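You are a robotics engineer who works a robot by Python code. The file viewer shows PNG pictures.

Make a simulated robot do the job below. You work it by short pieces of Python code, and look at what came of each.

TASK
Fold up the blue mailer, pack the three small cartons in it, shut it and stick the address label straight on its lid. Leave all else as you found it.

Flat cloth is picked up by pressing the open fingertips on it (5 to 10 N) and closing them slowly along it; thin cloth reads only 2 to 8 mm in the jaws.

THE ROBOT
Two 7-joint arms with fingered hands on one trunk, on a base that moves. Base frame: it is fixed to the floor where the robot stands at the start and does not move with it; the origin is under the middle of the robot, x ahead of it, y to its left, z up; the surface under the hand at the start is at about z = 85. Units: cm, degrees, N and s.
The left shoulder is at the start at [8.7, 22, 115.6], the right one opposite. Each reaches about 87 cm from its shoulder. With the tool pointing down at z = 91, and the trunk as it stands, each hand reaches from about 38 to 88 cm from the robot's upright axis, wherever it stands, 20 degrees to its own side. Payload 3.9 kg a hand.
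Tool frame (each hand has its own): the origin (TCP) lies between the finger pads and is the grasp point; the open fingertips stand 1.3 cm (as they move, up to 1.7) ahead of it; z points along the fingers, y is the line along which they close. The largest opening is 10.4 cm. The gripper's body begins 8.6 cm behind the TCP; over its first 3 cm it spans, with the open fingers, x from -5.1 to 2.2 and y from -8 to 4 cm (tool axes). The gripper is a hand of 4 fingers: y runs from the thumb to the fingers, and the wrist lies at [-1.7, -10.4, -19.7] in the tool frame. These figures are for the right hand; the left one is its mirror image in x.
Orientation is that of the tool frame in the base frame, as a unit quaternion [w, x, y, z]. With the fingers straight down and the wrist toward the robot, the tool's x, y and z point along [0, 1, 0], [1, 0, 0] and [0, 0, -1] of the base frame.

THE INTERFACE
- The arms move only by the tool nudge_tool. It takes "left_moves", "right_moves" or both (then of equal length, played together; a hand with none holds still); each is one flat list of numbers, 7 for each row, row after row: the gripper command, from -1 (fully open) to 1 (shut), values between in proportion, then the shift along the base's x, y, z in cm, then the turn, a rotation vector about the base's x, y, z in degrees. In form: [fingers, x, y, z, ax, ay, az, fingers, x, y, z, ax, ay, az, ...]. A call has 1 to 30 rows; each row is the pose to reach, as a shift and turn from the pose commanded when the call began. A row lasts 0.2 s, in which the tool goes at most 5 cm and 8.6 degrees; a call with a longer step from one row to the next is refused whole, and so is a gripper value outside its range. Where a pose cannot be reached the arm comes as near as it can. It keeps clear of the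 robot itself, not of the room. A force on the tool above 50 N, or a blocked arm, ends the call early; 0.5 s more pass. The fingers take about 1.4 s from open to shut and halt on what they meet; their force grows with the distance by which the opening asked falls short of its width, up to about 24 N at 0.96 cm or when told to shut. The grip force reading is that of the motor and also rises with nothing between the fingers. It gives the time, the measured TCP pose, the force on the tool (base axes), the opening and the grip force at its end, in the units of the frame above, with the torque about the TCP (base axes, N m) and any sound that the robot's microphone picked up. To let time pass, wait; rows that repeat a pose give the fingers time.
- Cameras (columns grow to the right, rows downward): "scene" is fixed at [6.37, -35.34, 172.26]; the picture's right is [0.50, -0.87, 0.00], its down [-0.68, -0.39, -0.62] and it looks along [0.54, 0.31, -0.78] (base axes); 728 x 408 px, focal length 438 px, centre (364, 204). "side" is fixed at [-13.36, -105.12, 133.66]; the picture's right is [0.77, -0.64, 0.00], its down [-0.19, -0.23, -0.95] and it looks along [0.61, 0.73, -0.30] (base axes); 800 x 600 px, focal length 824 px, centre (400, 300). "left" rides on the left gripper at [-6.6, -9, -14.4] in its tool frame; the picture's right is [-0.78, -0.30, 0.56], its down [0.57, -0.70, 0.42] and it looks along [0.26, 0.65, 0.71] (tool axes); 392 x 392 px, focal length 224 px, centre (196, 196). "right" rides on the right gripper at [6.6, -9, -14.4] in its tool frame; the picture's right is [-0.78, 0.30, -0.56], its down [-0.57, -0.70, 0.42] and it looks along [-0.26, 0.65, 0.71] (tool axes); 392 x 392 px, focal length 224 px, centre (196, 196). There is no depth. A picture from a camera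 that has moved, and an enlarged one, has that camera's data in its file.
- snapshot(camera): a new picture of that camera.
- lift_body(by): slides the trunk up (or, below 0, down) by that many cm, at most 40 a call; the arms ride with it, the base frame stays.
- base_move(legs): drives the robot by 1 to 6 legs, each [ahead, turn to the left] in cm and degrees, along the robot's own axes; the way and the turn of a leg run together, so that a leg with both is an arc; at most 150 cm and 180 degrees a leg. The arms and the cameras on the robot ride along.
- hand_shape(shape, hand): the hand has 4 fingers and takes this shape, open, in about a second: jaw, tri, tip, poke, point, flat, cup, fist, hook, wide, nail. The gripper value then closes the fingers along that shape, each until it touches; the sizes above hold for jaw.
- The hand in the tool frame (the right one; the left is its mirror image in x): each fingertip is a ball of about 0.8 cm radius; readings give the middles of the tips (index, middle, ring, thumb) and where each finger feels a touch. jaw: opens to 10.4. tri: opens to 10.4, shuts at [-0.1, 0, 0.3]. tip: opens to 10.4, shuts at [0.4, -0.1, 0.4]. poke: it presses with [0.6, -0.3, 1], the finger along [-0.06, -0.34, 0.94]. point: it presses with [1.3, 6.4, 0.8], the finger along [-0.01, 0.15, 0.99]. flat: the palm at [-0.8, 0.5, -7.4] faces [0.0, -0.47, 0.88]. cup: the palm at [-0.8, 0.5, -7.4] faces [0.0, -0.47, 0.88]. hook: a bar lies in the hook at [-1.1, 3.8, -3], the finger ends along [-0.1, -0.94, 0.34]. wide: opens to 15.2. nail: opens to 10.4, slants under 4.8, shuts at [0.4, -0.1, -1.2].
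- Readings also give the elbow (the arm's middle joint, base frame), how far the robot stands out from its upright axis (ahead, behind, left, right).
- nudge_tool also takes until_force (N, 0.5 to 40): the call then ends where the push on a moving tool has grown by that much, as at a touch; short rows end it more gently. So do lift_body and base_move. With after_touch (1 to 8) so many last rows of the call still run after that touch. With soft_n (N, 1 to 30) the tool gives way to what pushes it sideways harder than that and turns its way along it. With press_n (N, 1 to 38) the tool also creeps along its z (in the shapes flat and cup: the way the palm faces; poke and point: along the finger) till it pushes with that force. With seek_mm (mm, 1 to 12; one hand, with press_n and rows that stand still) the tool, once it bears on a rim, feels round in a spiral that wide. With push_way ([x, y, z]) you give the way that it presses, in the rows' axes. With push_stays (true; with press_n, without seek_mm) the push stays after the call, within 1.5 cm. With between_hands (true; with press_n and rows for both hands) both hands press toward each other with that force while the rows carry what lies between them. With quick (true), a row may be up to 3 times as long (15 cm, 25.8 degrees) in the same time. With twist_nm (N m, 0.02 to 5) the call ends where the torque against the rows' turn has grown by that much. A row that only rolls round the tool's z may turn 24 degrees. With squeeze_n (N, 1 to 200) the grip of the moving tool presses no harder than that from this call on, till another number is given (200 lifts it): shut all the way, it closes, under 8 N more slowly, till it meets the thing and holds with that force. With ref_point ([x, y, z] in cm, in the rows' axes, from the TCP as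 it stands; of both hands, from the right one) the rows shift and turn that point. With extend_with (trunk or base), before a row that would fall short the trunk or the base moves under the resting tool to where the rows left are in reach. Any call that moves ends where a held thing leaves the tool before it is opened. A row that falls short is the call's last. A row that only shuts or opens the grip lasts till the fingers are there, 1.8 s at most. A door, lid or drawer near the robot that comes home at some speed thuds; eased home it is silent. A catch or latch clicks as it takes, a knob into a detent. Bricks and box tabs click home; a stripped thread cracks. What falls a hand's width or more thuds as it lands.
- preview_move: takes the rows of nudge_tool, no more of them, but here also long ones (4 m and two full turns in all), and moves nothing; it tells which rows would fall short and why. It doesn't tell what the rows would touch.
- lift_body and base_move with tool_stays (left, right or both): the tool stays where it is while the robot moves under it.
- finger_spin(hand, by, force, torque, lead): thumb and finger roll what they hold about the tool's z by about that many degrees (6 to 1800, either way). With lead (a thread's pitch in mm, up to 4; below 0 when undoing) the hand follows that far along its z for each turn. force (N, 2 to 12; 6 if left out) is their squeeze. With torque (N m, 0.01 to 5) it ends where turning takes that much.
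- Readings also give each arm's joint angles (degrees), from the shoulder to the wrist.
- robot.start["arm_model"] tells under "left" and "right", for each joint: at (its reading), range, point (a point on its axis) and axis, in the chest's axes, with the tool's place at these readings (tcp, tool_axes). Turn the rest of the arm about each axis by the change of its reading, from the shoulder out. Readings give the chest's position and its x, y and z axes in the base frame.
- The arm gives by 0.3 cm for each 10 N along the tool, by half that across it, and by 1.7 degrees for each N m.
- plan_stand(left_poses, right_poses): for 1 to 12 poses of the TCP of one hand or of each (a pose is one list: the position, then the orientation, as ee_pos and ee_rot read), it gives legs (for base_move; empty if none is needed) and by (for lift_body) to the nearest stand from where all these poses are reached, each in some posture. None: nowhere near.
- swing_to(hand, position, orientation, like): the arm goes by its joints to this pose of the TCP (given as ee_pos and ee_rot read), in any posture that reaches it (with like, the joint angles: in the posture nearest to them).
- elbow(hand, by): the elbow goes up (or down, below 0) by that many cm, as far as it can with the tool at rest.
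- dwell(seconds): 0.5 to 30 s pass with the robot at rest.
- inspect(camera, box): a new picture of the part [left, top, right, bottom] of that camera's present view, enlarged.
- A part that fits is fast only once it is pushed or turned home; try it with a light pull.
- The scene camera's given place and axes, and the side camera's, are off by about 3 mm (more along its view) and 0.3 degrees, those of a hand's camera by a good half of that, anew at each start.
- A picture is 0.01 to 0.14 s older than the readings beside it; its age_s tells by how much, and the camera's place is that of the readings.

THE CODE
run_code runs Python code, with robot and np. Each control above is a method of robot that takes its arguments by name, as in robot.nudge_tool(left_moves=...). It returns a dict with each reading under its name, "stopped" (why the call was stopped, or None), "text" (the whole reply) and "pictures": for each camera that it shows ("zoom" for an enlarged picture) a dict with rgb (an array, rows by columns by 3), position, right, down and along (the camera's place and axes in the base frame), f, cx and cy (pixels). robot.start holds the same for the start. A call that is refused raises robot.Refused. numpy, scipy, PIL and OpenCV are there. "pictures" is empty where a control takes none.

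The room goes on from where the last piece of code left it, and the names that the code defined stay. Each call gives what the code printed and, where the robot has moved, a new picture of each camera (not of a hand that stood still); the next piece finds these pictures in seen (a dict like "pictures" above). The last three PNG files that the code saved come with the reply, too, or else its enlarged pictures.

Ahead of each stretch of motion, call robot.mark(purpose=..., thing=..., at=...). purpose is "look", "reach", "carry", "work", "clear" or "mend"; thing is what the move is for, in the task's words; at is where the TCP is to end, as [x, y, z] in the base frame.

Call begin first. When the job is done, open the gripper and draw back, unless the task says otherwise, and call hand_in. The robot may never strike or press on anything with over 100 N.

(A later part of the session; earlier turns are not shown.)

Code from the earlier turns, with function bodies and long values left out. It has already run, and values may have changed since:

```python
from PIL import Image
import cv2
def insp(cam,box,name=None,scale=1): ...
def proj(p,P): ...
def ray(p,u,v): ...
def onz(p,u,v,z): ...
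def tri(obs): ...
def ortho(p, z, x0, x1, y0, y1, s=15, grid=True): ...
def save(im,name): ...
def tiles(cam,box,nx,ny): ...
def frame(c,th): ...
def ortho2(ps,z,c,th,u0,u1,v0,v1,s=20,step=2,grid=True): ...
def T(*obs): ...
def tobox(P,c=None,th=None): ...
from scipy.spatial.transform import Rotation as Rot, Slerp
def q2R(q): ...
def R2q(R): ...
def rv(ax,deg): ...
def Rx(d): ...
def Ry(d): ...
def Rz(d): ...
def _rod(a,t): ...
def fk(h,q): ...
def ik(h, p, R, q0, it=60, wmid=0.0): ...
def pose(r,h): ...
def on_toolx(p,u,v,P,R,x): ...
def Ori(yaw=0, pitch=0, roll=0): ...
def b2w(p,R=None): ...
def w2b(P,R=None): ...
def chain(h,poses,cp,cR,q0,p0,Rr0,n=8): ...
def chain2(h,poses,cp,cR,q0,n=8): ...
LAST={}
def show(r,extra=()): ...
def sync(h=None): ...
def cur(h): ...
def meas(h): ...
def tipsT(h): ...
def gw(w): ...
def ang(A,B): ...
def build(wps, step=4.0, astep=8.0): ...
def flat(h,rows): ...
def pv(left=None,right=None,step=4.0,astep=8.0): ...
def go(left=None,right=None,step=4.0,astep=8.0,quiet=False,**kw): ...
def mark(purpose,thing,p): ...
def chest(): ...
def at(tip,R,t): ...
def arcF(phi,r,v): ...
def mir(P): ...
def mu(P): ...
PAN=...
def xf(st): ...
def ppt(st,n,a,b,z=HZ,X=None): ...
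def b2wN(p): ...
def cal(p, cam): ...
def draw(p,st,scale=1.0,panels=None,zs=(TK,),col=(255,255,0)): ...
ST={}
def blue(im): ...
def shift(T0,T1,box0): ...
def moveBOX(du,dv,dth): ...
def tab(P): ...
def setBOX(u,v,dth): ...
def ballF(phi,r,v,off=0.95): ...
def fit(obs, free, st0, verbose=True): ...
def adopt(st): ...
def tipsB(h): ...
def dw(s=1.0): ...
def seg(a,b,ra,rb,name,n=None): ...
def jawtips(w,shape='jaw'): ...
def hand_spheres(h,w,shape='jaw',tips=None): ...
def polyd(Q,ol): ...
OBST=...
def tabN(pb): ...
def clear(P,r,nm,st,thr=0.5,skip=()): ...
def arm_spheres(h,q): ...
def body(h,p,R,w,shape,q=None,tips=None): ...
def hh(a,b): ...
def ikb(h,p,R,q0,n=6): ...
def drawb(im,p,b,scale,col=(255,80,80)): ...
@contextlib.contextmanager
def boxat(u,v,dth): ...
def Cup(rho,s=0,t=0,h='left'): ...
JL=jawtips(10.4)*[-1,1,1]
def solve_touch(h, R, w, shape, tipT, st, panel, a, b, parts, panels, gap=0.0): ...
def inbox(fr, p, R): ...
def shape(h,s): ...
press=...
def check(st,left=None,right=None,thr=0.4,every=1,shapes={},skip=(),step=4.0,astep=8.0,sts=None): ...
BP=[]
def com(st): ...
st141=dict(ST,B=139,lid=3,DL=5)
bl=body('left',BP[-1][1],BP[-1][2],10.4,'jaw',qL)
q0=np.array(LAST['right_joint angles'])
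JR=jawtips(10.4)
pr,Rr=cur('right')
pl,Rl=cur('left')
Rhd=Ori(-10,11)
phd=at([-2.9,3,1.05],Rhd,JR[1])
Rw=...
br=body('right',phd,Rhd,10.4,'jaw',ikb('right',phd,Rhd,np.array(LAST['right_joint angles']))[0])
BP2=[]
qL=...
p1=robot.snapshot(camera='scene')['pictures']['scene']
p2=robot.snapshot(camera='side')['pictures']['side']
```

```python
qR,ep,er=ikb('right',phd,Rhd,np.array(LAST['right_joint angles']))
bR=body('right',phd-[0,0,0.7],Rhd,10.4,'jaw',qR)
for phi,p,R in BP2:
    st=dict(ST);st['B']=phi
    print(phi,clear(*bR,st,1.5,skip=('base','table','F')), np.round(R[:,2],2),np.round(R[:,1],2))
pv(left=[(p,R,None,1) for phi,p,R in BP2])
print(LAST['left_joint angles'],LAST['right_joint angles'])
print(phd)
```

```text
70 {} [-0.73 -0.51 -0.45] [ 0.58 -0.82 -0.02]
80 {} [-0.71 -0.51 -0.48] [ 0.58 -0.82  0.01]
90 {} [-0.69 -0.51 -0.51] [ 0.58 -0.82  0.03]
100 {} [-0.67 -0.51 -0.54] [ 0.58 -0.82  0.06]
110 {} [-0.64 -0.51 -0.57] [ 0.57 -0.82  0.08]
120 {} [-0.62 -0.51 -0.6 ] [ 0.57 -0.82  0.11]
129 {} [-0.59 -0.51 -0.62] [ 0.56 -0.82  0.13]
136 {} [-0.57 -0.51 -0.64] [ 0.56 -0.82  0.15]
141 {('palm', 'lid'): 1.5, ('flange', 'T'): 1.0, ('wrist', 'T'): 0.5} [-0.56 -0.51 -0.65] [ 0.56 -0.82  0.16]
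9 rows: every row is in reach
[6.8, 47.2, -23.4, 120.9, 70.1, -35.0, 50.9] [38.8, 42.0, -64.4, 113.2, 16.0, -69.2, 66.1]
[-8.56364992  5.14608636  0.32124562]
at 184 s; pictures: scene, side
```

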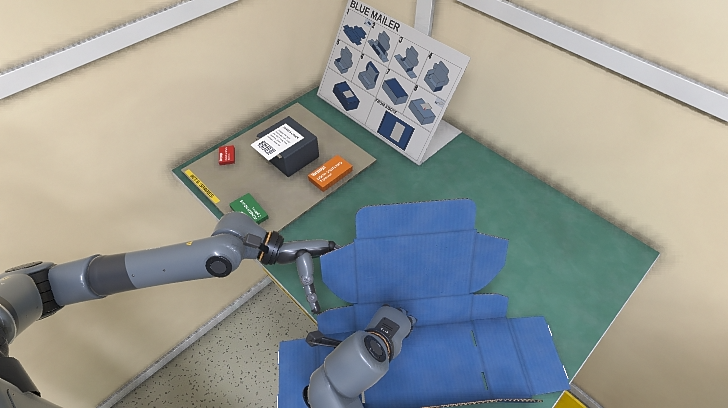

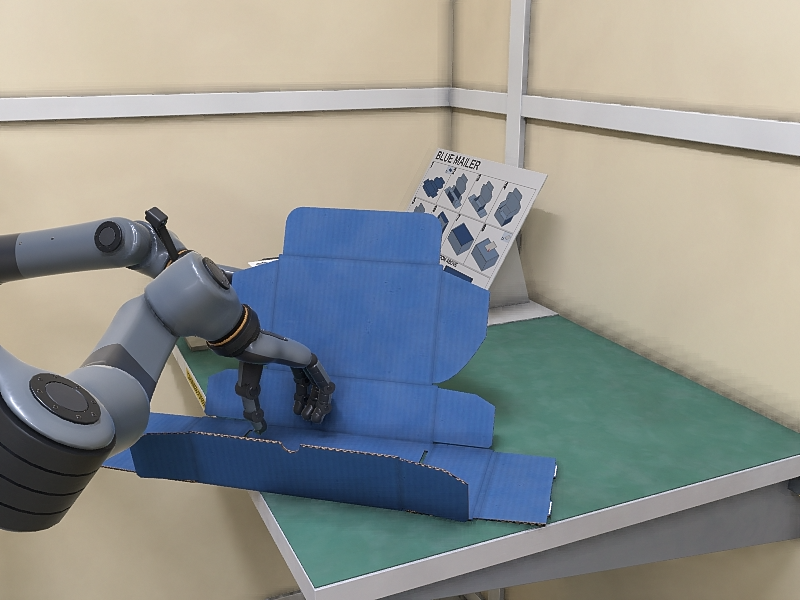

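```python
mark('reach','blue mailer base (hold it down)',phd)
r=go(right=Rw,quiet=True)
print(r['stopped'])
if not r['stopped']:
    r=press('right',22,n=6,dz=0.6)
else: show(r)
```

```text
None
t 189.9 stopped: None
left p [11.3  14.24 12.55] F [-0.2 -0.5 -0.6] w 9.37 g 0.1 q [  7  47 -23 121  70 -35  51]
    tips [[14.12, 9.03, 13.34], [14.87, 9.35, 11.25], [15.76, 10.36, 9.15], [7.66, 19.23, 12.7]]
right p [-8.16  5.03  0.  ] F [-8.9  2.1 20.6] w 9.71 g 0.1 q [ 13  68 -54 124  18 -25  38]
    tips [[-2.27, 5.3, 1.12], [-2.44, 2.94, 1.17], [-3.12, 0.65, 1.49], [-13.92, 5.99, -1.56]]
  > left_mean force : [0.13, 0.02, -0.14]
  > left_touch : [[-1.68, 5.52, 0.59], None, None, None]
  > right_mean force : [-6.12, -3.63, 16.22]
  > right_still pressing with : 22
  > right_touch : [None, [-0.92, 6.43, 1.28], None, None]
  > right joints allow a turn about the tool's z of : [130.0, -20.0]
at 190 s; pictures: scene, right, side
```

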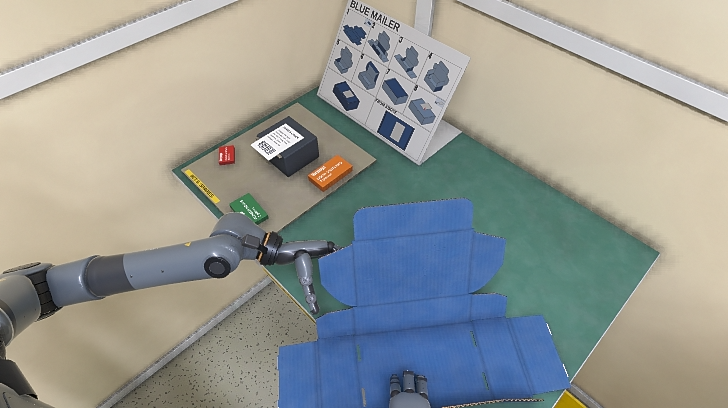

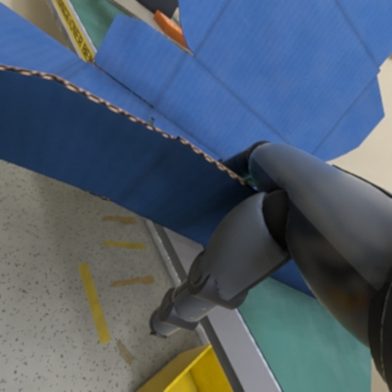

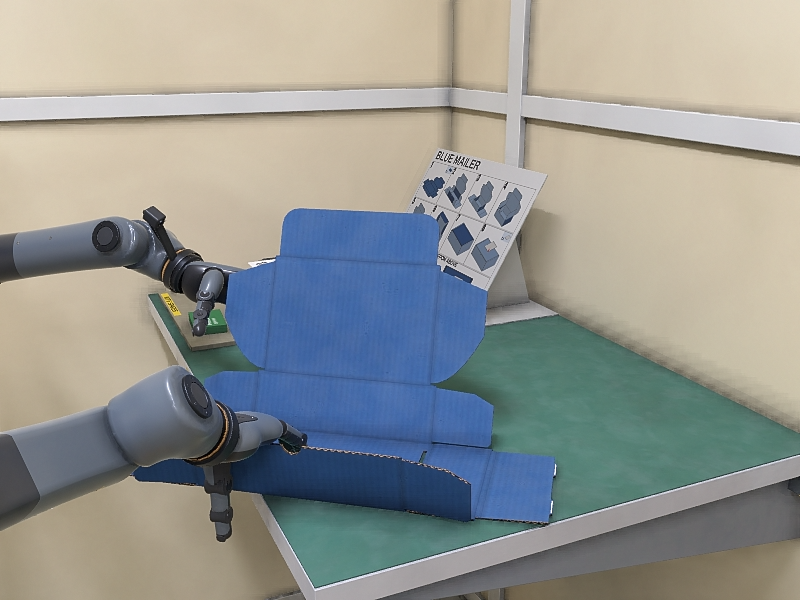

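```python
mark('work','blue mailer back wall (crease it)',BP2[-1][1])
r=go(left=[(p,R,None,1) for phi,p,R in BP2[:6]])
```

```text
t 193.3 stopped: None
left p [ 0.63 14.71  8.6 ] F [ 1.7 -0.   0.1] w 9.29 g 0.0 q [ -4  32 -36 129  27 -39  58]
    tips [[3.16, 9.5, 10.04], [4.39, 9.81, 8.19], [5.76, 10.82, 6.36], [-2.93, 19.72, 7.87]]
right p [-8.04  5.1   0.  ] F [-7.4 -0.2 20.7] w 9.7 g 0.1 q [ 13  68 -54 124  18 -25  38]
    tips [[-2.15, 5.38, 1.13], [-2.4, 3.11, 1.1], [-3.0, 0.72, 1.5], [-13.79, 6.06, -1.57]]
  > left_touch : [[-1.3, 5.49, 0.65], None, None, None]
  > right_still pressing with : 22
  > right_touch : [None, [-0.92, 6.27, 1.2], None, None]
  > left joints allow a turn about the tool's z of : [360.0, -120.0]
at 194 s; pictures: scene, left, side
```

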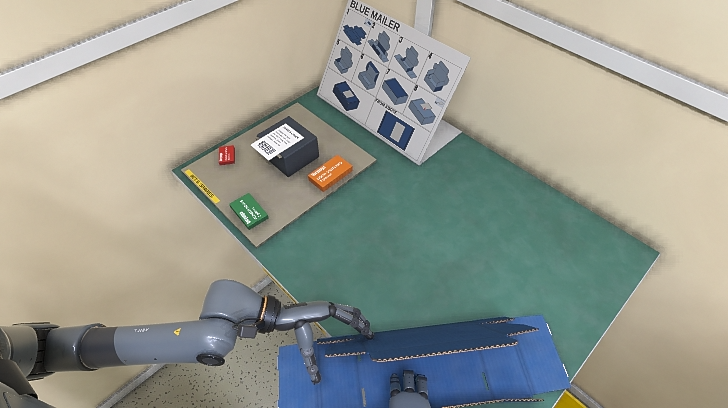

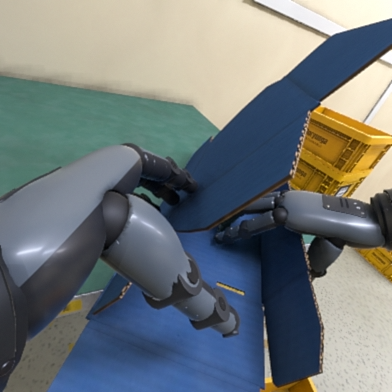

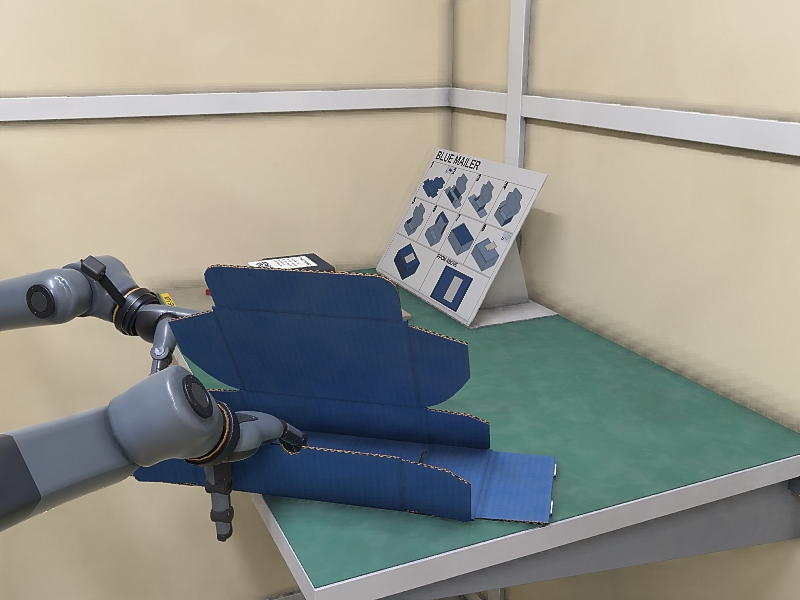

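```python
pa=insp('side',[130,230,600,582]);print(pa['rgb'].shape)
st=dict(ST);st['B']=112;st['lid']=12
im=draw(pa,st,1.5);save(im,'a.png')
save(cv2.resize(pa['rgb'],None,fx=1.5,fy=1.5,interpolation=cv2.INTER_CUBIC),'b.png')
```

```text
(600, 800, 3)
at 196 s; pictures: a.png, b.png
```

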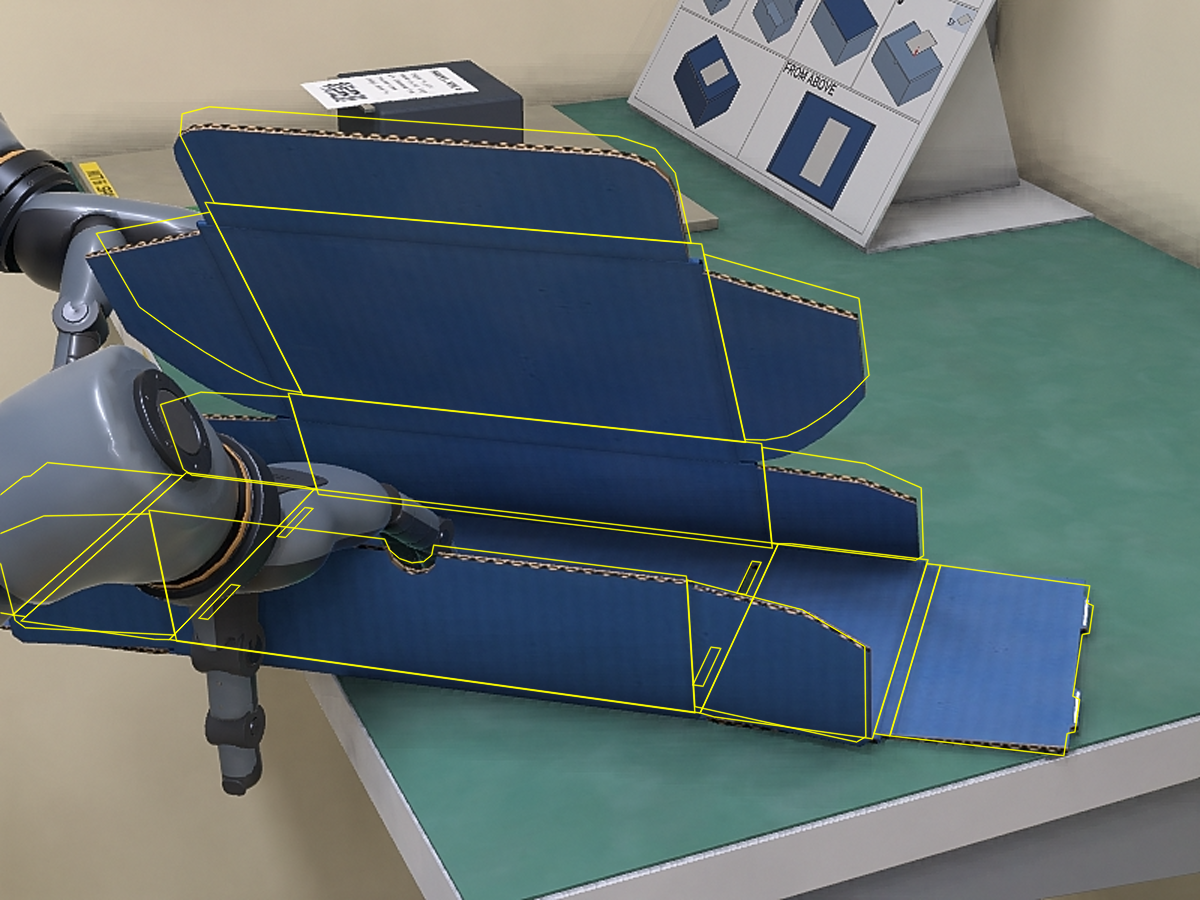

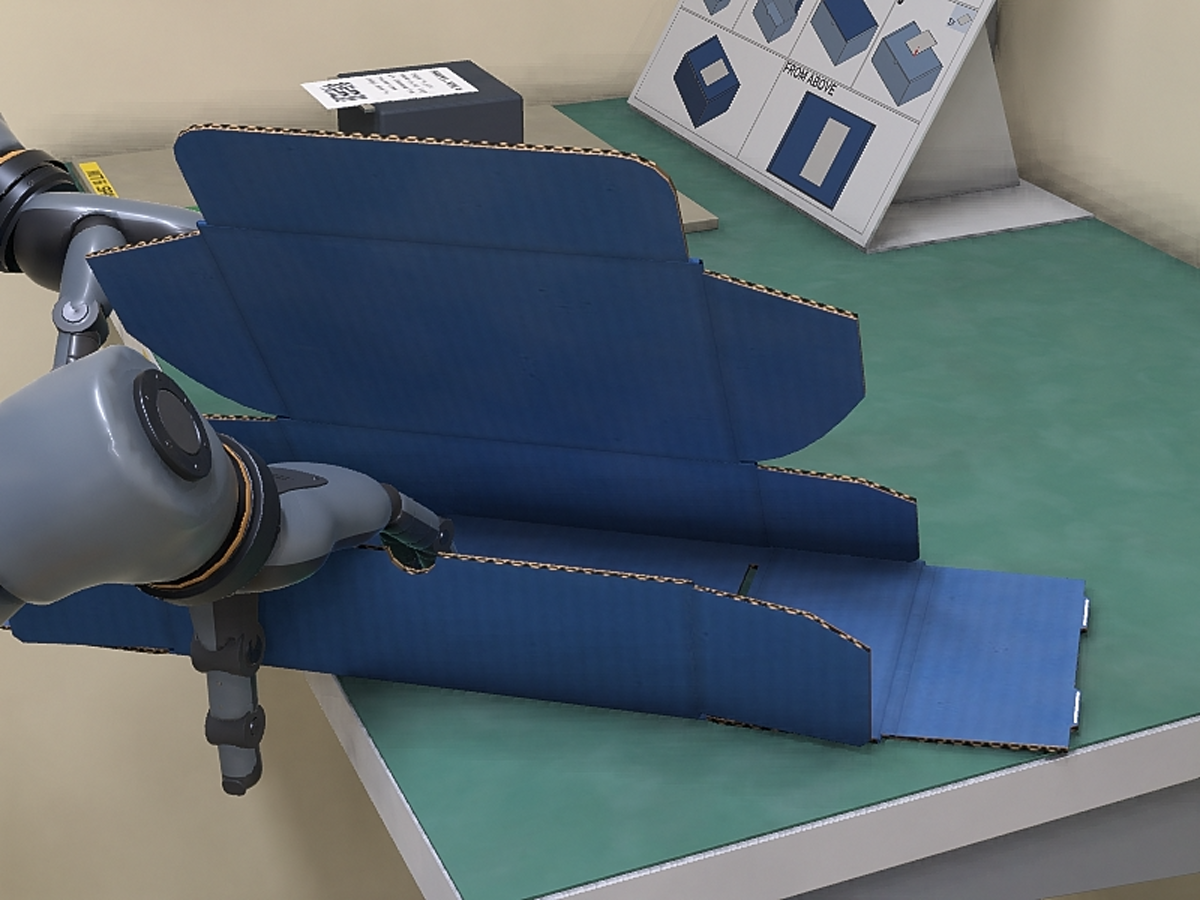

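```python
obs=[(pa,1.5,702,262,'lid',30.85,-11.3,0.15),(pa,1.5,198,222,'lid',30.85,11.3,0.15),(pa,1.5,858,317,'DR',27.95,-17.7,0.2),(pa,1.5,87,257,'DL',27.95,17.7,0.2),
(pa,1.5,756,464,'B',15.35,-12.08,0.2),(pa,1.5,277,417,'B',15.35,12.08,0.2),(pa,1.5,917,500,'BR',13.5,-19.6,0.2),(pa,1.5,1085,580,'Ri',7.4,-27.55,0.3),(pa,1.5,1068,746,'Ri',-7.4,-27.55,0.3),
(pa,1.5,705,718,'base',-7.95,-12.08,0),(pa,1.5,693,583,'F',-15.3,-12.08,0.15),(pa,1.5,883,736,'R',-8.1,-19.75,0.3)]
st0=dict(ST);st0['B']=115;st0['lid']=10
st=fit(obs,['du','dv','dth','B','lid','F'],st0)
im=draw(pa,st,1.5);save(im,'a.png')
pl=robot.snapshot(camera='left')['pictures']['left'];save(draw(pl,st,2.5),'b.png')
```

```text
{'du': -0.01, 'dv': -0.09, 'dth': 1.4, 'B': 123.21, 'lid': 0.19, 'F': 75.53} res [0.02 0.08 0.07 0.17 0.05 0.04 0.09 0.17 0.16 0.16 0.02 0.14]
at 198 s; pictures: a.png, b.png
```

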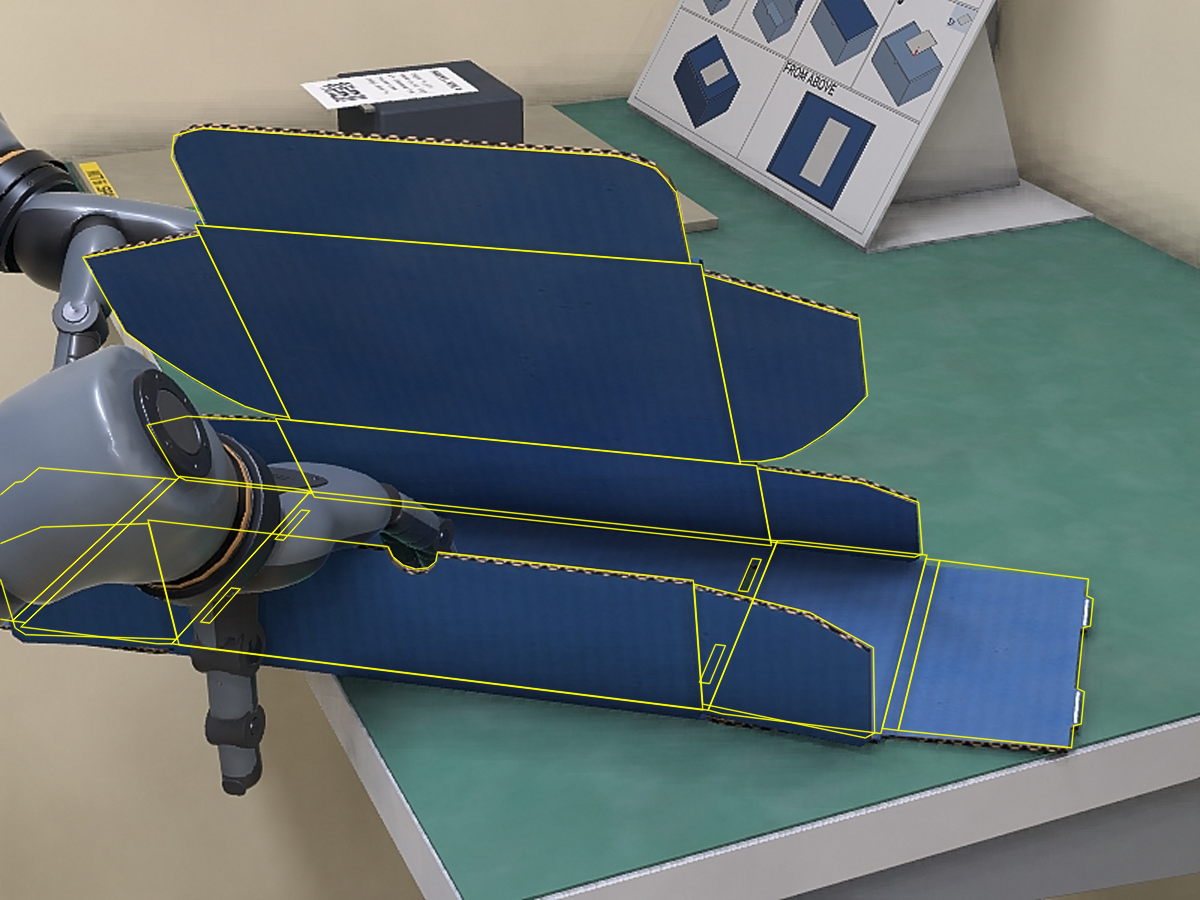

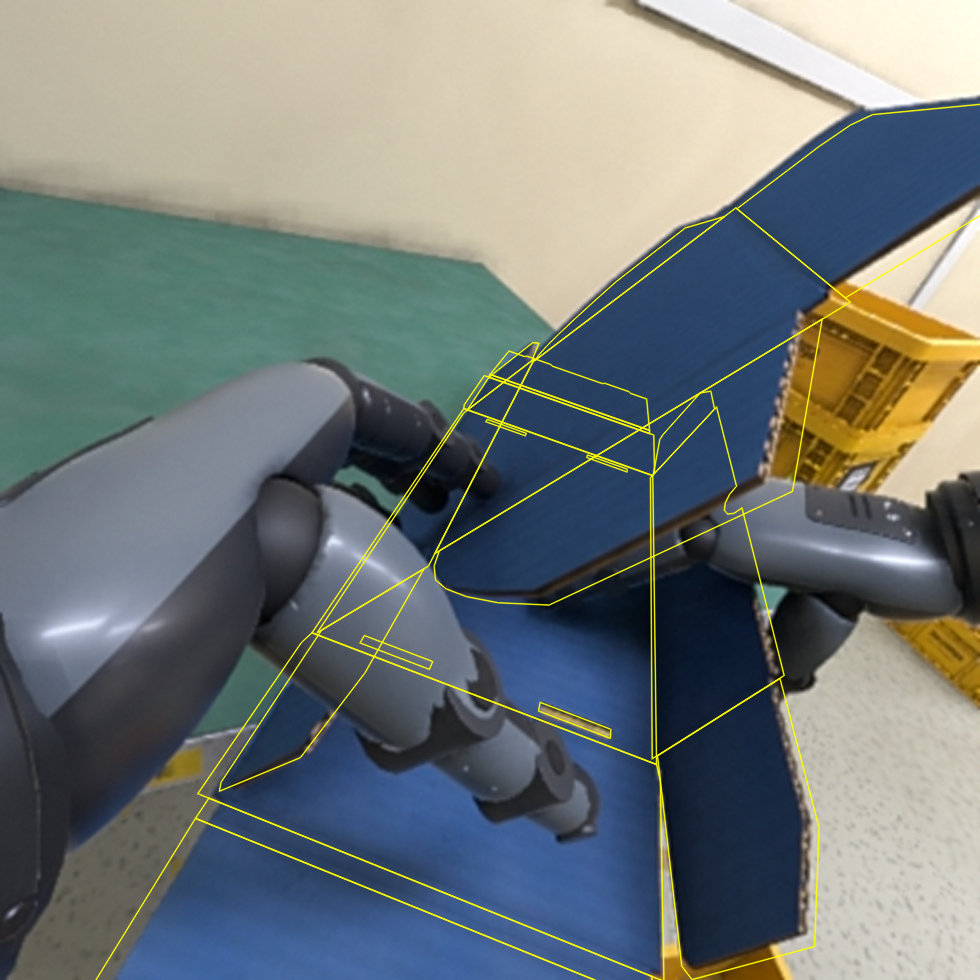

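```python
r=go(left=[(p,R,None,1) for phi,p,R in BP2[6:8]]+[((BP2[7][1]+BP2[8][1])/2,BP2[8][2],None,1)],until_force=6)
pa=insp('side',[130,230,600,582])
st2=dict(st);st2['B']=139;st2['lid']=1
save(draw(pa,st2,1.5),'a.png')
```

```text
t 201.4 stopped: None
left p [-1.59 14.65  6.84] F [ 0.5 -0.6  0.4] w 9.25 g 0.1 q [ -7  28 -40 128  16 -39  56]
    tips [[0.33, 10.08, 8.15], [2.21, 9.76, 6.78], [3.74, 10.77, 5.08], [-4.94, 19.48, 5.83]]
right p [-8.02  5.1   0.03] F [-7.2  0.  20.4] w 9.71 g 0.2 q [ 13  68 -54 124  18 -25  38]
    tips [[-2.14, 5.38, 1.16], [-2.39, 3.12, 1.13], [-2.98, 0.73, 1.53], [-13.78, 6.06, -1.54]]
  > left_touch : [[-1.02, 4.7, 1.01], None, None, None]
  > right_still pressing with : 22
  > right_touch : [None, [-0.94, 6.29, 1.19], None, None]
  > left joints allow a turn about the tool's z of : [330.0, -70.0]
at 202 s; pictures: scene, left, side, a.png
```

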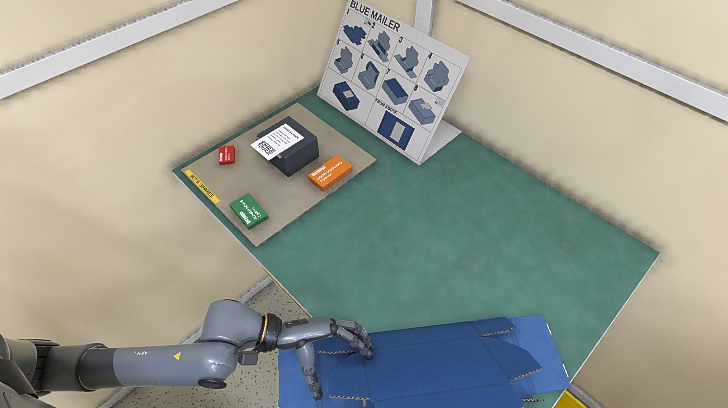

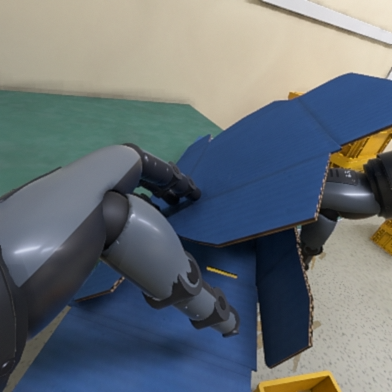

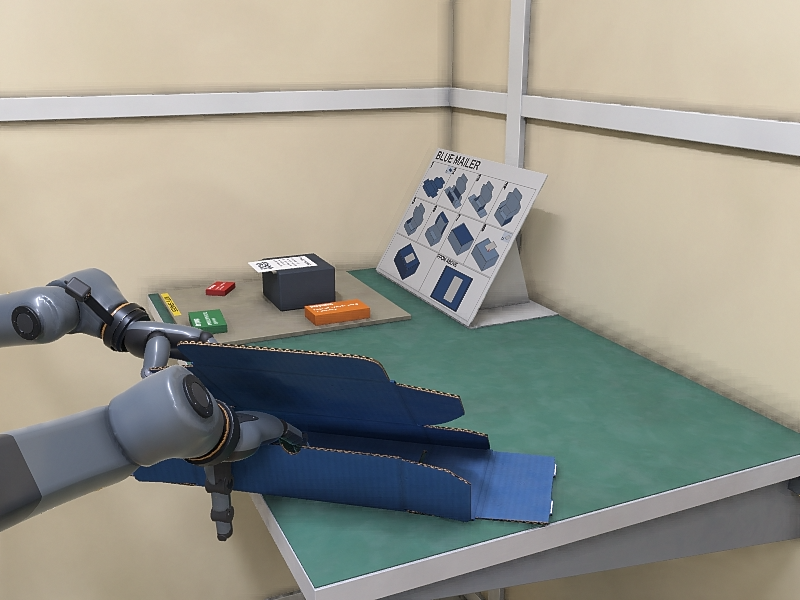

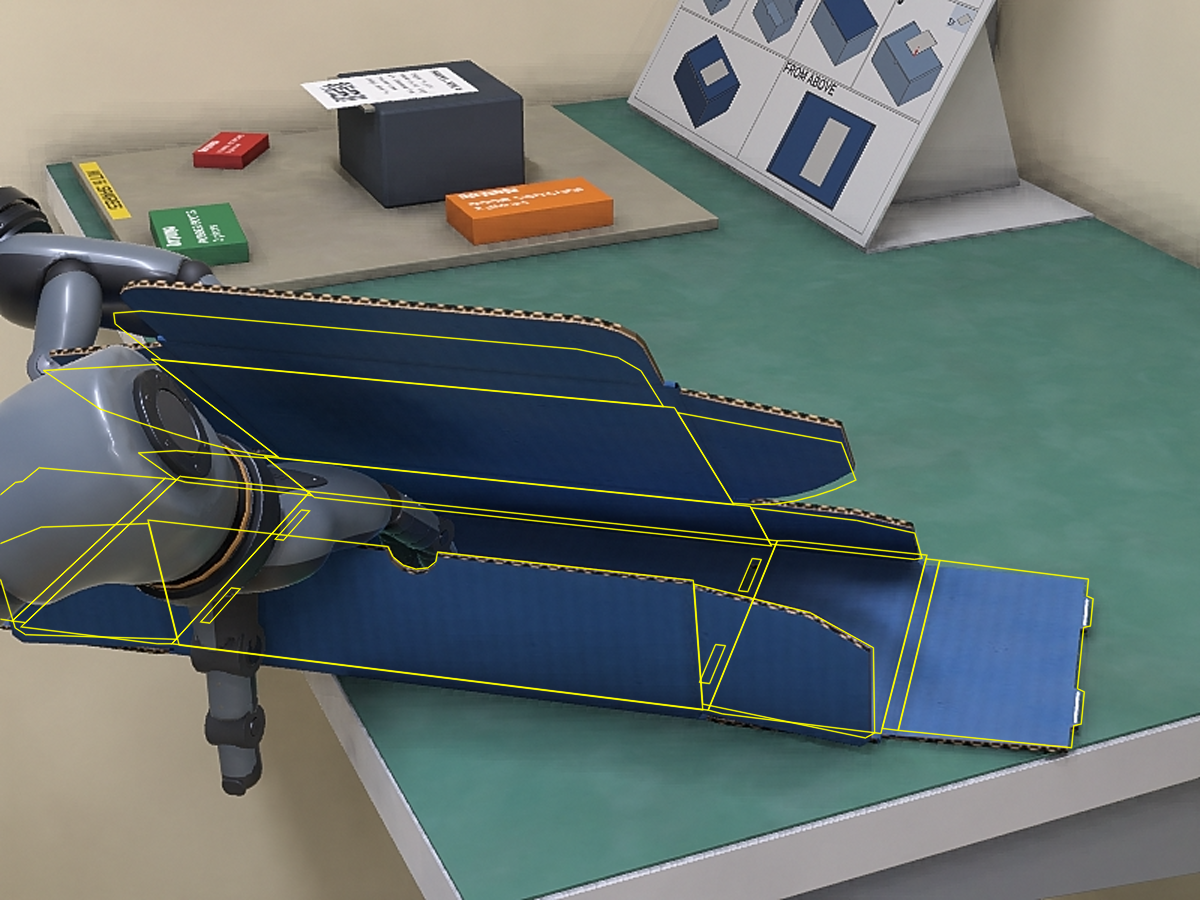

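```python
st_now=dict(st);st_now['B']=138;st_now['lid']=-1
stt=dict(st_now);adopt(stt)   # box frame follows the fit (1.4 deg)
ST['F']=77.5;ST['B']=77;ST['lid']=2;ST['DL']=0;ST['FL']=-4
def pen(P,r,st,panel):
    R,t=xf(st)[panel];Q=(P-t)@R
    d=np.hypot(polyd(Q[:,:2],PAN[panel][1]),np.maximum(np.abs(Q[:,2]-0.15)-0.15,0))-r
    i=d.argmin();return d[i],i,Q[i]
def pushed(h,path,st,panel,a0,w,shape='jaw',sub=4,amax=175,verbose=True,thr=0.3,skip=(),other=None):
    # path: list of (p,R[,w]); the panel is pushed ahead (angle rising) so that nothing penetrates
    st=dict(st);st[panel]=a0;q=np.array(LAST[h+'_joint angles']);out=[]
    for i in range(len(path)):
        for s in (np.linspace(0,1,sub+1)[1:] if i else [1.]):
            a,b=path[max(i-1,0)],path[i];p=np.array(a[0])+(np.array(b[0])-a[0])*s;R=Slerp([0,1],Rot.from_matrix([a[1],b[1]]))(s).as_matrix()
            ww=(a[2]+(b[2]-a[2])*s) if len(b)>2 else w
            P,r,nm=body(h,p,R,ww,shape)
            while pen(P,r,st,panel)[0]<0 and st[panel]<amax: st[panel]+=0.5
        d,j,Q=pen(P,r,st,panel);q,ep,er=ikb(h,p,R,q)
        bb=body(h,p,R,ww,shape,q);c=clear(*bb,st,thr,skip=(panel,)+tuple(skip))
        if verbose: print(i,np.round(p,1),panel,st[panel],nm[j],'gap',round(d,1),'at',np.round(Q[:2],1),c,'IK' if ep>0.3 else '',np.round(q).astype(int).tolist(),hh(bb,other) if other else '')
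    return st
TI=np.array([-0.7,0.8,0.4]);TR=np.array([3,0.8,0.])
def earpt(st,ear,e,h,r,off=0.8):
    s=dict(st);s[ear]=e;sg=1 if ear[0]=='B' else -1;sv=1 if ear[1]=='L' else -1
    return ppt(s,ear,sg*(7.95+h),sv*(12.08+r),-off)
# right hand's new hold
Rh2=Ori(-5,-3);ph2=np.array([-8.7,-2.6,1.45])
qR,ep,er=ikb('right',ph2,Rh2,np.array(LAST['right_joint angles']));bR=body('right',ph2,Rh2,10.4,'jaw',qR)
print(np.round(qR),ep,np.round(jawtips(10.4)@Rh2.T+ph2,2),clear(*bR,ST,0.6),np.round(tabN(jawtips(10.4)@Rh2.T+ph2),1))
path=[]
for e,yaw,T,h_,r_,db in[(-12,-108,TI,2.8,5.8,0),(20,-106,TI,2.8,5.8,8),(45,-103,TI,2.4,5.8,8),(70,-98,TI,2.1,6.2,4),(95,-90,TR,2.3,3.2,0),(118,-86,TR,2.3,4.3,-3),(140,-82,TR,2.3,5.0,-6)]:
    s=dict(ST);s['B']+=db;R=Ori(yaw,45);path.append((at(earpt(s,'BL',e,h_,r_),R,T),R))
_=pushed('left',path,ST,'BL',0,0,other=bR)
pathBL=path
```

```text
box in table frame [-12.35  -7.44] 52.6 robot in box frame [-26.6  51.7  37.7]
[ 48.  74. -73. 115.  67. -35.  10.] 8.02796960168696e-05 [[ -2.78  -1.96   0.86]
 [ -2.87  -4.24   0.72]
 [ -3.08  -6.61   1.14]
 [-14.67  -2.05   1.64]] {('middle3', 'base'): -0.4, ('ring3', 'base'): 0.0, ('index3', 'base'): -0.2, ('middle3', 'table'): -0.1, ('ring3', 'table'): 0.3, ('index3', 'table'): 0.1} [[-12.5 -10.8   0.9]
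 [-10.7 -12.3   0.7]
 [ -9.  -13.9   1.1]
 [-19.6 -20.3   1.6]]
0 [11.6 18.1  2.1] BL 0 index2 gap 0.5 at [14.  18.6] {}  [9, 61, -53, 109, 21, 18, 22] (22.1, 'index3', 'index3')
1 [ 8.  18.5  2.8] BL 26.0 index2 gap 0.1 at [13.8 19.1] {}  [2, 57, -48, 116, 20, 10, 17] (20.6, 'index3', 'index2')
2 [ 5.6 17.5  2.6] BL 47.5 index2 gap 0.0 at [11.4 18.6] {}  [-3, 49, -45, 118, 17, 3, 13] (18.7, 'index3', 'index2')
3 [ 3.7 15.8  2.8] BL 70.5 index3 gap 0.0 at [ 9.7 18.4] {}  [-9, 37, -42, 119, 12, -4, 8] (16.4, 'index3', 'index2')
4 [ 2.3 13.3  2.6] BL 96.5 middle3 gap 0.0 at [ 9.5 17.1] {}  [-15, 19, -39, 116, 3, -11, 3] (13.5, 'index3', 'index2')
5 [ 1.5 11.3  3. ] BL 119.0 ring3 gap 0.0 at [10.5 16.3] {}  [-17, 9, -38, 113, -3, -13, 1] (11.2, 'index3', 'index2')
6 [1.9 9.  3. ] BL 142.5 ring3 gap 0.0 at [10.6 16.9] {}  [-16, 1, -37, 108, -10, -13, 2] (9.3, 'index3', 'index2')
at 202 s; pictures: none, as the robot has not moved
```

```python
def zmin(p,z): p=np.array(p,float);p[2]=max(p[2],z);return p
pathBL=[]
for e,yaw,ro,T,h_,r_,db in[(-14,-108,-10,TI,3.2,5.6,0),(20,-106,-10,TI,3.0,5.6,8),(45,-103,-8,TI,2.8,5.7,8),(70,-98,-4,TI,2.4,6.2,4),(95,-90,0,TR,2.5,3.2,0),(118,-86,0,TR,2.4,4.3,-3),(139,-82,0,TR,2.3,4.9,-5)]:
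    s=dict(ST);s['B']+=db;R=Ori(yaw,42,ro);pathBL.append((zmin(at(earpt(s,'BL',e,h_,r_),R,T),3.0),R))
_=pushed('left',pathBL,ST,'BL',0,0,other=bR)
s1=dict(ST);s1['BL']=78
pathFL=[]
for e,yaw,ro,T,h_,r_,db in[(-18,-76,8,TR,3.2,5.6,0),(20,-78,8,TR,3.0,5.6,8),(45,-80,6,TR,2.8,5.7,8),(70,-84,3,TR,2.4,6.2,4),(95,-90,0,TI,2.7,3.2,0),(118,-94,0,TI,2.6,4.3,-3),(139,-98,0,TI,2.5,4.9,-5)]:
    s=dict(ST);s['F']+=db;R=Ori(yaw,42,ro);pathFL.append((zmin(at(earpt(s,'FL',e,h_,r_),R,T),3.0),R))
_=pushed('left',pathFL,s1,'FL',-4,0,other=bR)
print(cur('left'),cur('right'))
```

```text
0 [11.8 17.9  3. ] BL 0 index2 gap 1.0 at [14.5 17.8] {}  [20, 68, -63, 111, 34, 18, 26] (22.1, 'index3', 'index2')
1 [ 8.1 18.3  3. ] BL 24.5 index2 gap 0.0 at [12.5 18. ] {}  [9, 63, -53, 118, 36, 9, 18] (20.5, 'index3', 'index2')
2 [ 5.7 17.5  3. ] BL 48.0 index3 gap 0.0 at [10.4 18. ] {}  [0, 53, -46, 121, 32, -1, 10] (18.7, 'index3', 'index2')
3 [ 3.7 15.9  3.1] BL 70.5 index3 gap 0.0 at [10.  18.4] {}  [-8, 37, -40, 122, 22, -11, 4] (16.4, 'index3', 'index2')
4 [ 2.3 13.3  3. ] BL 96.5 middle3 gap 0.0 at [ 9.9 17.1] {}  [-15, 18, -38, 119, 7, -17, -2] (13.5, 'index3', 'index2')
5 [ 1.5 11.3  3.1] BL 119.0 ring3 gap 0.0 at [10.6 16.2] {}  [-17, 7, -38, 115, -1, -19, -3] (11.3, 'index3', 'index2')
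6 [1.9 9.2 3. ] BL 141.0 ring3 gap 0.0 at [10.6 16.8] {}  [-16, 0, -37, 110, -9, -18, 0] (9.4, 'index3', 'index2')
0 [-14.2  17.    3. ] FL -4 ring2 gap 0.7 at [-14.6  17.3] {}  [-22, 13, -62, 107, -90, -35, 75] (12.1, 'index1', 'camera')
1 [-10.1  17.6   3. ] FL 28.5 ring2 gap 0.0 at [-14.3  18.1] {}  [-20, 19, -58, 112, -84, -30, 74] (13.4, 'index1', 'camera')
2 [-7.8 16.9  3. ] FL 51.0 ring2 gap 0.0 at [-12.5  18.2] {}  [-18, 21, -55, 113, -78, -26, 73] (13.7, 'index1', 'camera')
3 [-5.9 15.4  3. ] FL 72.5 ring2 gap 0.0 at [-11.9  18.8] {}  [-14, 24, -52, 112, -68, -21, 71] (13.9, 'index1', 'camera')
4 [-4.6 13.6  3.3] FL 95.0 index3 gap 0.0 at [-10.7  15.3] {}  [-7, 28, -52, 111, -55, -16, 69] (12.9, 'middle2', 'index1')
5 [-3.8 11.7  3.6] FL 119.0 index3 gap 0.0 at [-10.8  16.2] {}  [0, 31, -53, 109, -49, -15, 69] (11.0, 'middle3', 'index1')
6 [-4.1  9.8  3.5] FL 141.5 index3 gap 0.0 at [-10.8  16.8] {}  [6, 31, -55, 106, -45, -12, 69] (9.0, 'middle2', 'index1')
(array([-1.12695076, 14.5158102 ,  6.69263159]), array([[ 0.61944856,  0.53689681, -0.57273493],
       [ 0.25970742, -0.82863683, -0.49589622],
       [-0.74083435,  0.15843869, -0.65273398]])) (array([-8.42399328,  5.44050457, -1.32      ]), array([[ 1.97687032e-01,  9.62254955e-01,  1.87043416e-01],
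       [ 9.80265187e-01, -1.94054964e-01, -3.77204640e-02],
       [ 1.38777878e-17,  1.90808995e-01, -9.81627183e-01]]))
at 202 s; pictures: none, as the robot has not moved
```

```python
back=[(BP2[i][1]+[0.35,0,0],BP2[i][2],None,1) for i in (6,5,4,3,2,1)]+[(np.array([10.0,15.6,10.0]),BP2[0][2],None,1)]
mark('clear','blue mailer back wall (ease it back)',back[-1][0])
r=go(left=back)
pa=insp('side',[130,200,600,552]);save(draw(pa,ST,1.5),'a.png')
```

```text
t 206.2 stopped: None
left p [ 9.79 15.72 10.01] F [ 0.1 -0.2  0.9] w 9.34 g 0.0 q [  1  46 -25 124  63 -32  52]
    tips [[12.65, 10.42, 10.84], [13.35, 10.81, 8.8], [14.31, 11.81, 6.72], [6.24, 20.73, 10.08]]
right p [-7.87  5.39  0.02] F [-5.8  0.5 20.5] w 9.71 g 0.0 q [ 13  68 -54 124  18 -25  38]
    tips [[-1.98, 5.52, 1.15], [-2.28, 3.26, 1.12], [-2.94, 0.89, 1.52], [-13.6, 6.48, -1.55]]
  > right_still pressing with : 22
  > right_touch : [None, [-0.9, 6.25, 1.22], None, None]
  > left joints allow a turn about the tool's z of : [10.0, -130.0]
at 207 s; pictures: scene, left, side, a.png
```

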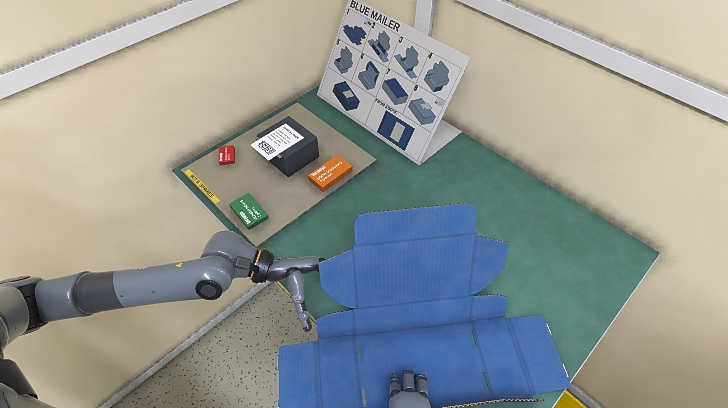

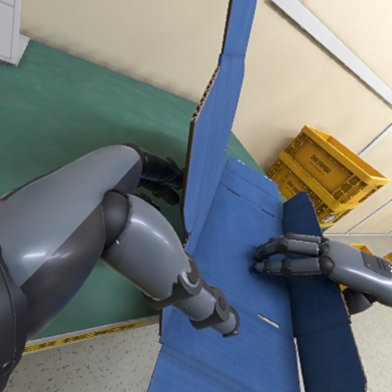

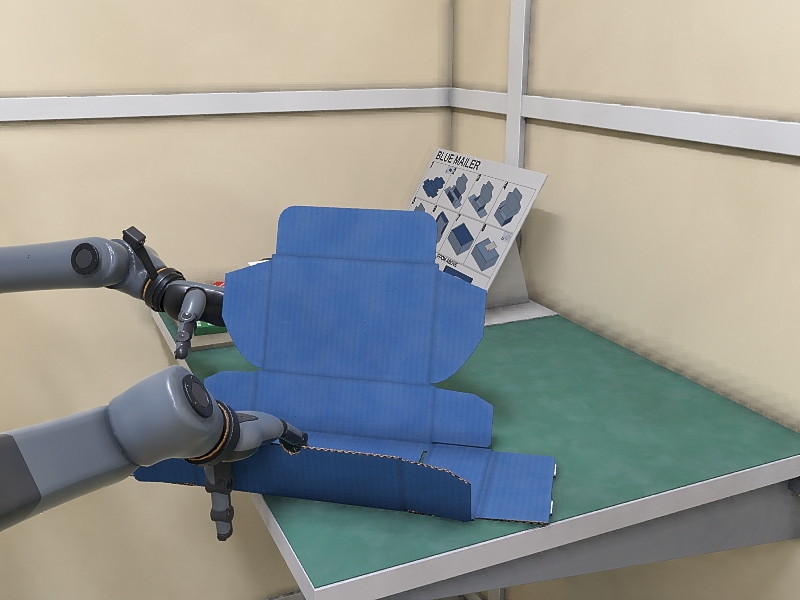

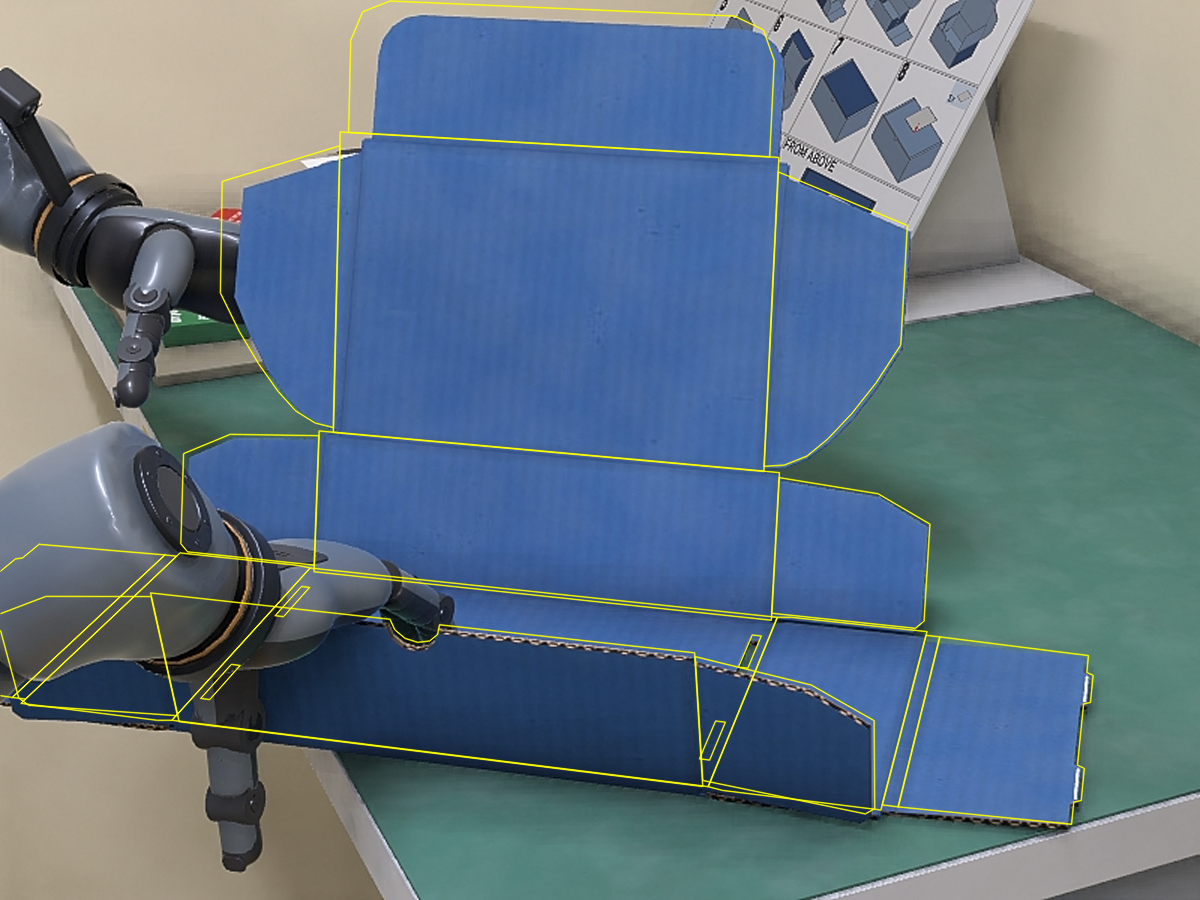

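```python
obs=[(pa,1.5,789,165,'lid',30.85,-11.3,0.3),(pa,1.5,364,140,'lid',30.85,11.3,0.3),(pa,1.5,909,229,'DR',27.95,-17.7,0.2),(pa,1.5,245,188,'DL',27.95,17.7,0.3),
(pa,1.5,779,475,'B',15.35,-12.08,0.3),(pa,1.5,929,526,'BR',13.5,-19.6,0.2),(pa,1.5,1085,656,'Ri',7.4,-27.55,0.3),(pa,1.5,1068,821,'Ri',-7.4,-27.55,0.3),
(pa,1.5,705,793,'base',-7.95,-12.08,0),(pa,1.5,693,658,'F',-15.3,-12.08,0.15)]
st=fit(obs,['B','lid','F'],ST)
ST.update(st);ST['F']=77.5
pl=robot.snapshot(camera='left')['pictures']['left'];save(draw(pl,ST,2.5),'b.png')
def mkpaths():
    global pathBL,pathFL
    pathBL=[];pathFL=[]
    for e,yaw,ro,T,h_,r_,db in[(-14,-108,-10,TI,3.2,5.6,0),(20,-106,-10,TI,3.0,5.6,8),(45,-103,-8,TI,2.8,5.7,8),(70,-98,-4,TI,2.4,6.2,4),(95,-90,0,TR,2.5,3.2,0),(118,-86,0,TR,2.4,4.3,-3),(139,-82,0,TR,2.3,4.9,-5)]:
        s=dict(ST);s['B']+=db;R=Ori(yaw,42,ro);pathBL.append((zmin(at(earpt(s,'BL',e,h_,r_),R,T),3.0),R))
    for e,yaw,ro,T,h_,r_,db in[(-18,-76,8,TR,3.2,5.6,0),(20,-78,8,TR,3.0,5.6,8),(45,-80,6,TR,2.8,5.7,8),(70,-84,3,TR,2.4,6.2,4),(95,-90,0,TI,2.7,3.2,0),(118,-94,0,TI,2.6,4.3,-3),(139,-98,0,TI,2.5,4.9,-5)]:
        s=dict(ST);s['F']+=db;R=Ori(yaw,42,ro);pathFL.append((zmin(at(earpt(s,'FL',e,h_,r_),R,T),3.0),R))
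mkpaths()
def sl(Ra,Rb,t): return Slerp([0,1],Rot.from_matrix([Ra,Rb]))(t).as_matrix()
Ra=cur('left')[1];Rb=pathBL[0][1]
print(ang(Ra,Rb))
Lw=[([12.3,18.8,9.6],sl(Ra,Rb,0.2),-0.6,2),([13.8,20.5,7.5],sl(Ra,Rb,0.6),0.5,4),([12.8,19.3,4.3],sl(Ra,Rb,0.9),1,3),(pathBL[0][0],Rb,1,1)]
Rr0=cur('right')[1]
Rw=[([-8.3,4.6,1.3],sl(Rr0,Rh2,0.15),-1,2),([-8.7,1.5,2.5],sl(Rr0,Rh2,0.7),-1,3),([-8.7,-2.0,2.7],Rh2,-1,3),(ph2+[0,0,0.9],Rh2,-1,2)]
check(ST,left=Lw,right=Rw,thr=0.5);pv(left=Lw,right=Rw)
```

```text
{'B': 82.86, 'lid': -19.52, 'F': 76.17} res [0.09 0.06 0.22 0.11 0.13 0.03 0.17 0.2  0.13 0.  ]
66.23325907303514
0.5 ('right', [-8.4, 5.2, -0.7], {('middle3', 'base'): -0.8, ('ring3', 'base'): -0.7, ('middle2', 'base'): 0.4, ('index3', 'base'): -0.8, ('palm', 'F'): -0.8, ('middle3', 'table'): -0.8, ('ring3', 'table'): -0.4, ('index3', 'table'): -0.7})
1.0 ('right', [-8.4, 5.0, -0.0], {('middle3', 'base'): -0.5, ('ring3', 'base'): -0.1, ('index3', 'base'): -0.4, ('palm', 'F'): -0.1, ('middle3', 'table'): -0.2, ('ring3', 'table'): 0.2, ('index3', 'table'): -0.1})
1.5 ('right', [-8.3, 4.8, 0.6], {('middle3', 'base'): 0.1, ('index3', 'base'): 0.2, ('middle3', 'table'): 0.4})
end q {'left': [-4, 41, -18, 115, 99, -33, -53], 'right': [44, 73, -65, 115, 67, -39, 8]}
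11 rows: every row is in reach
at 212 s; pictures: scene, side, b.png
```

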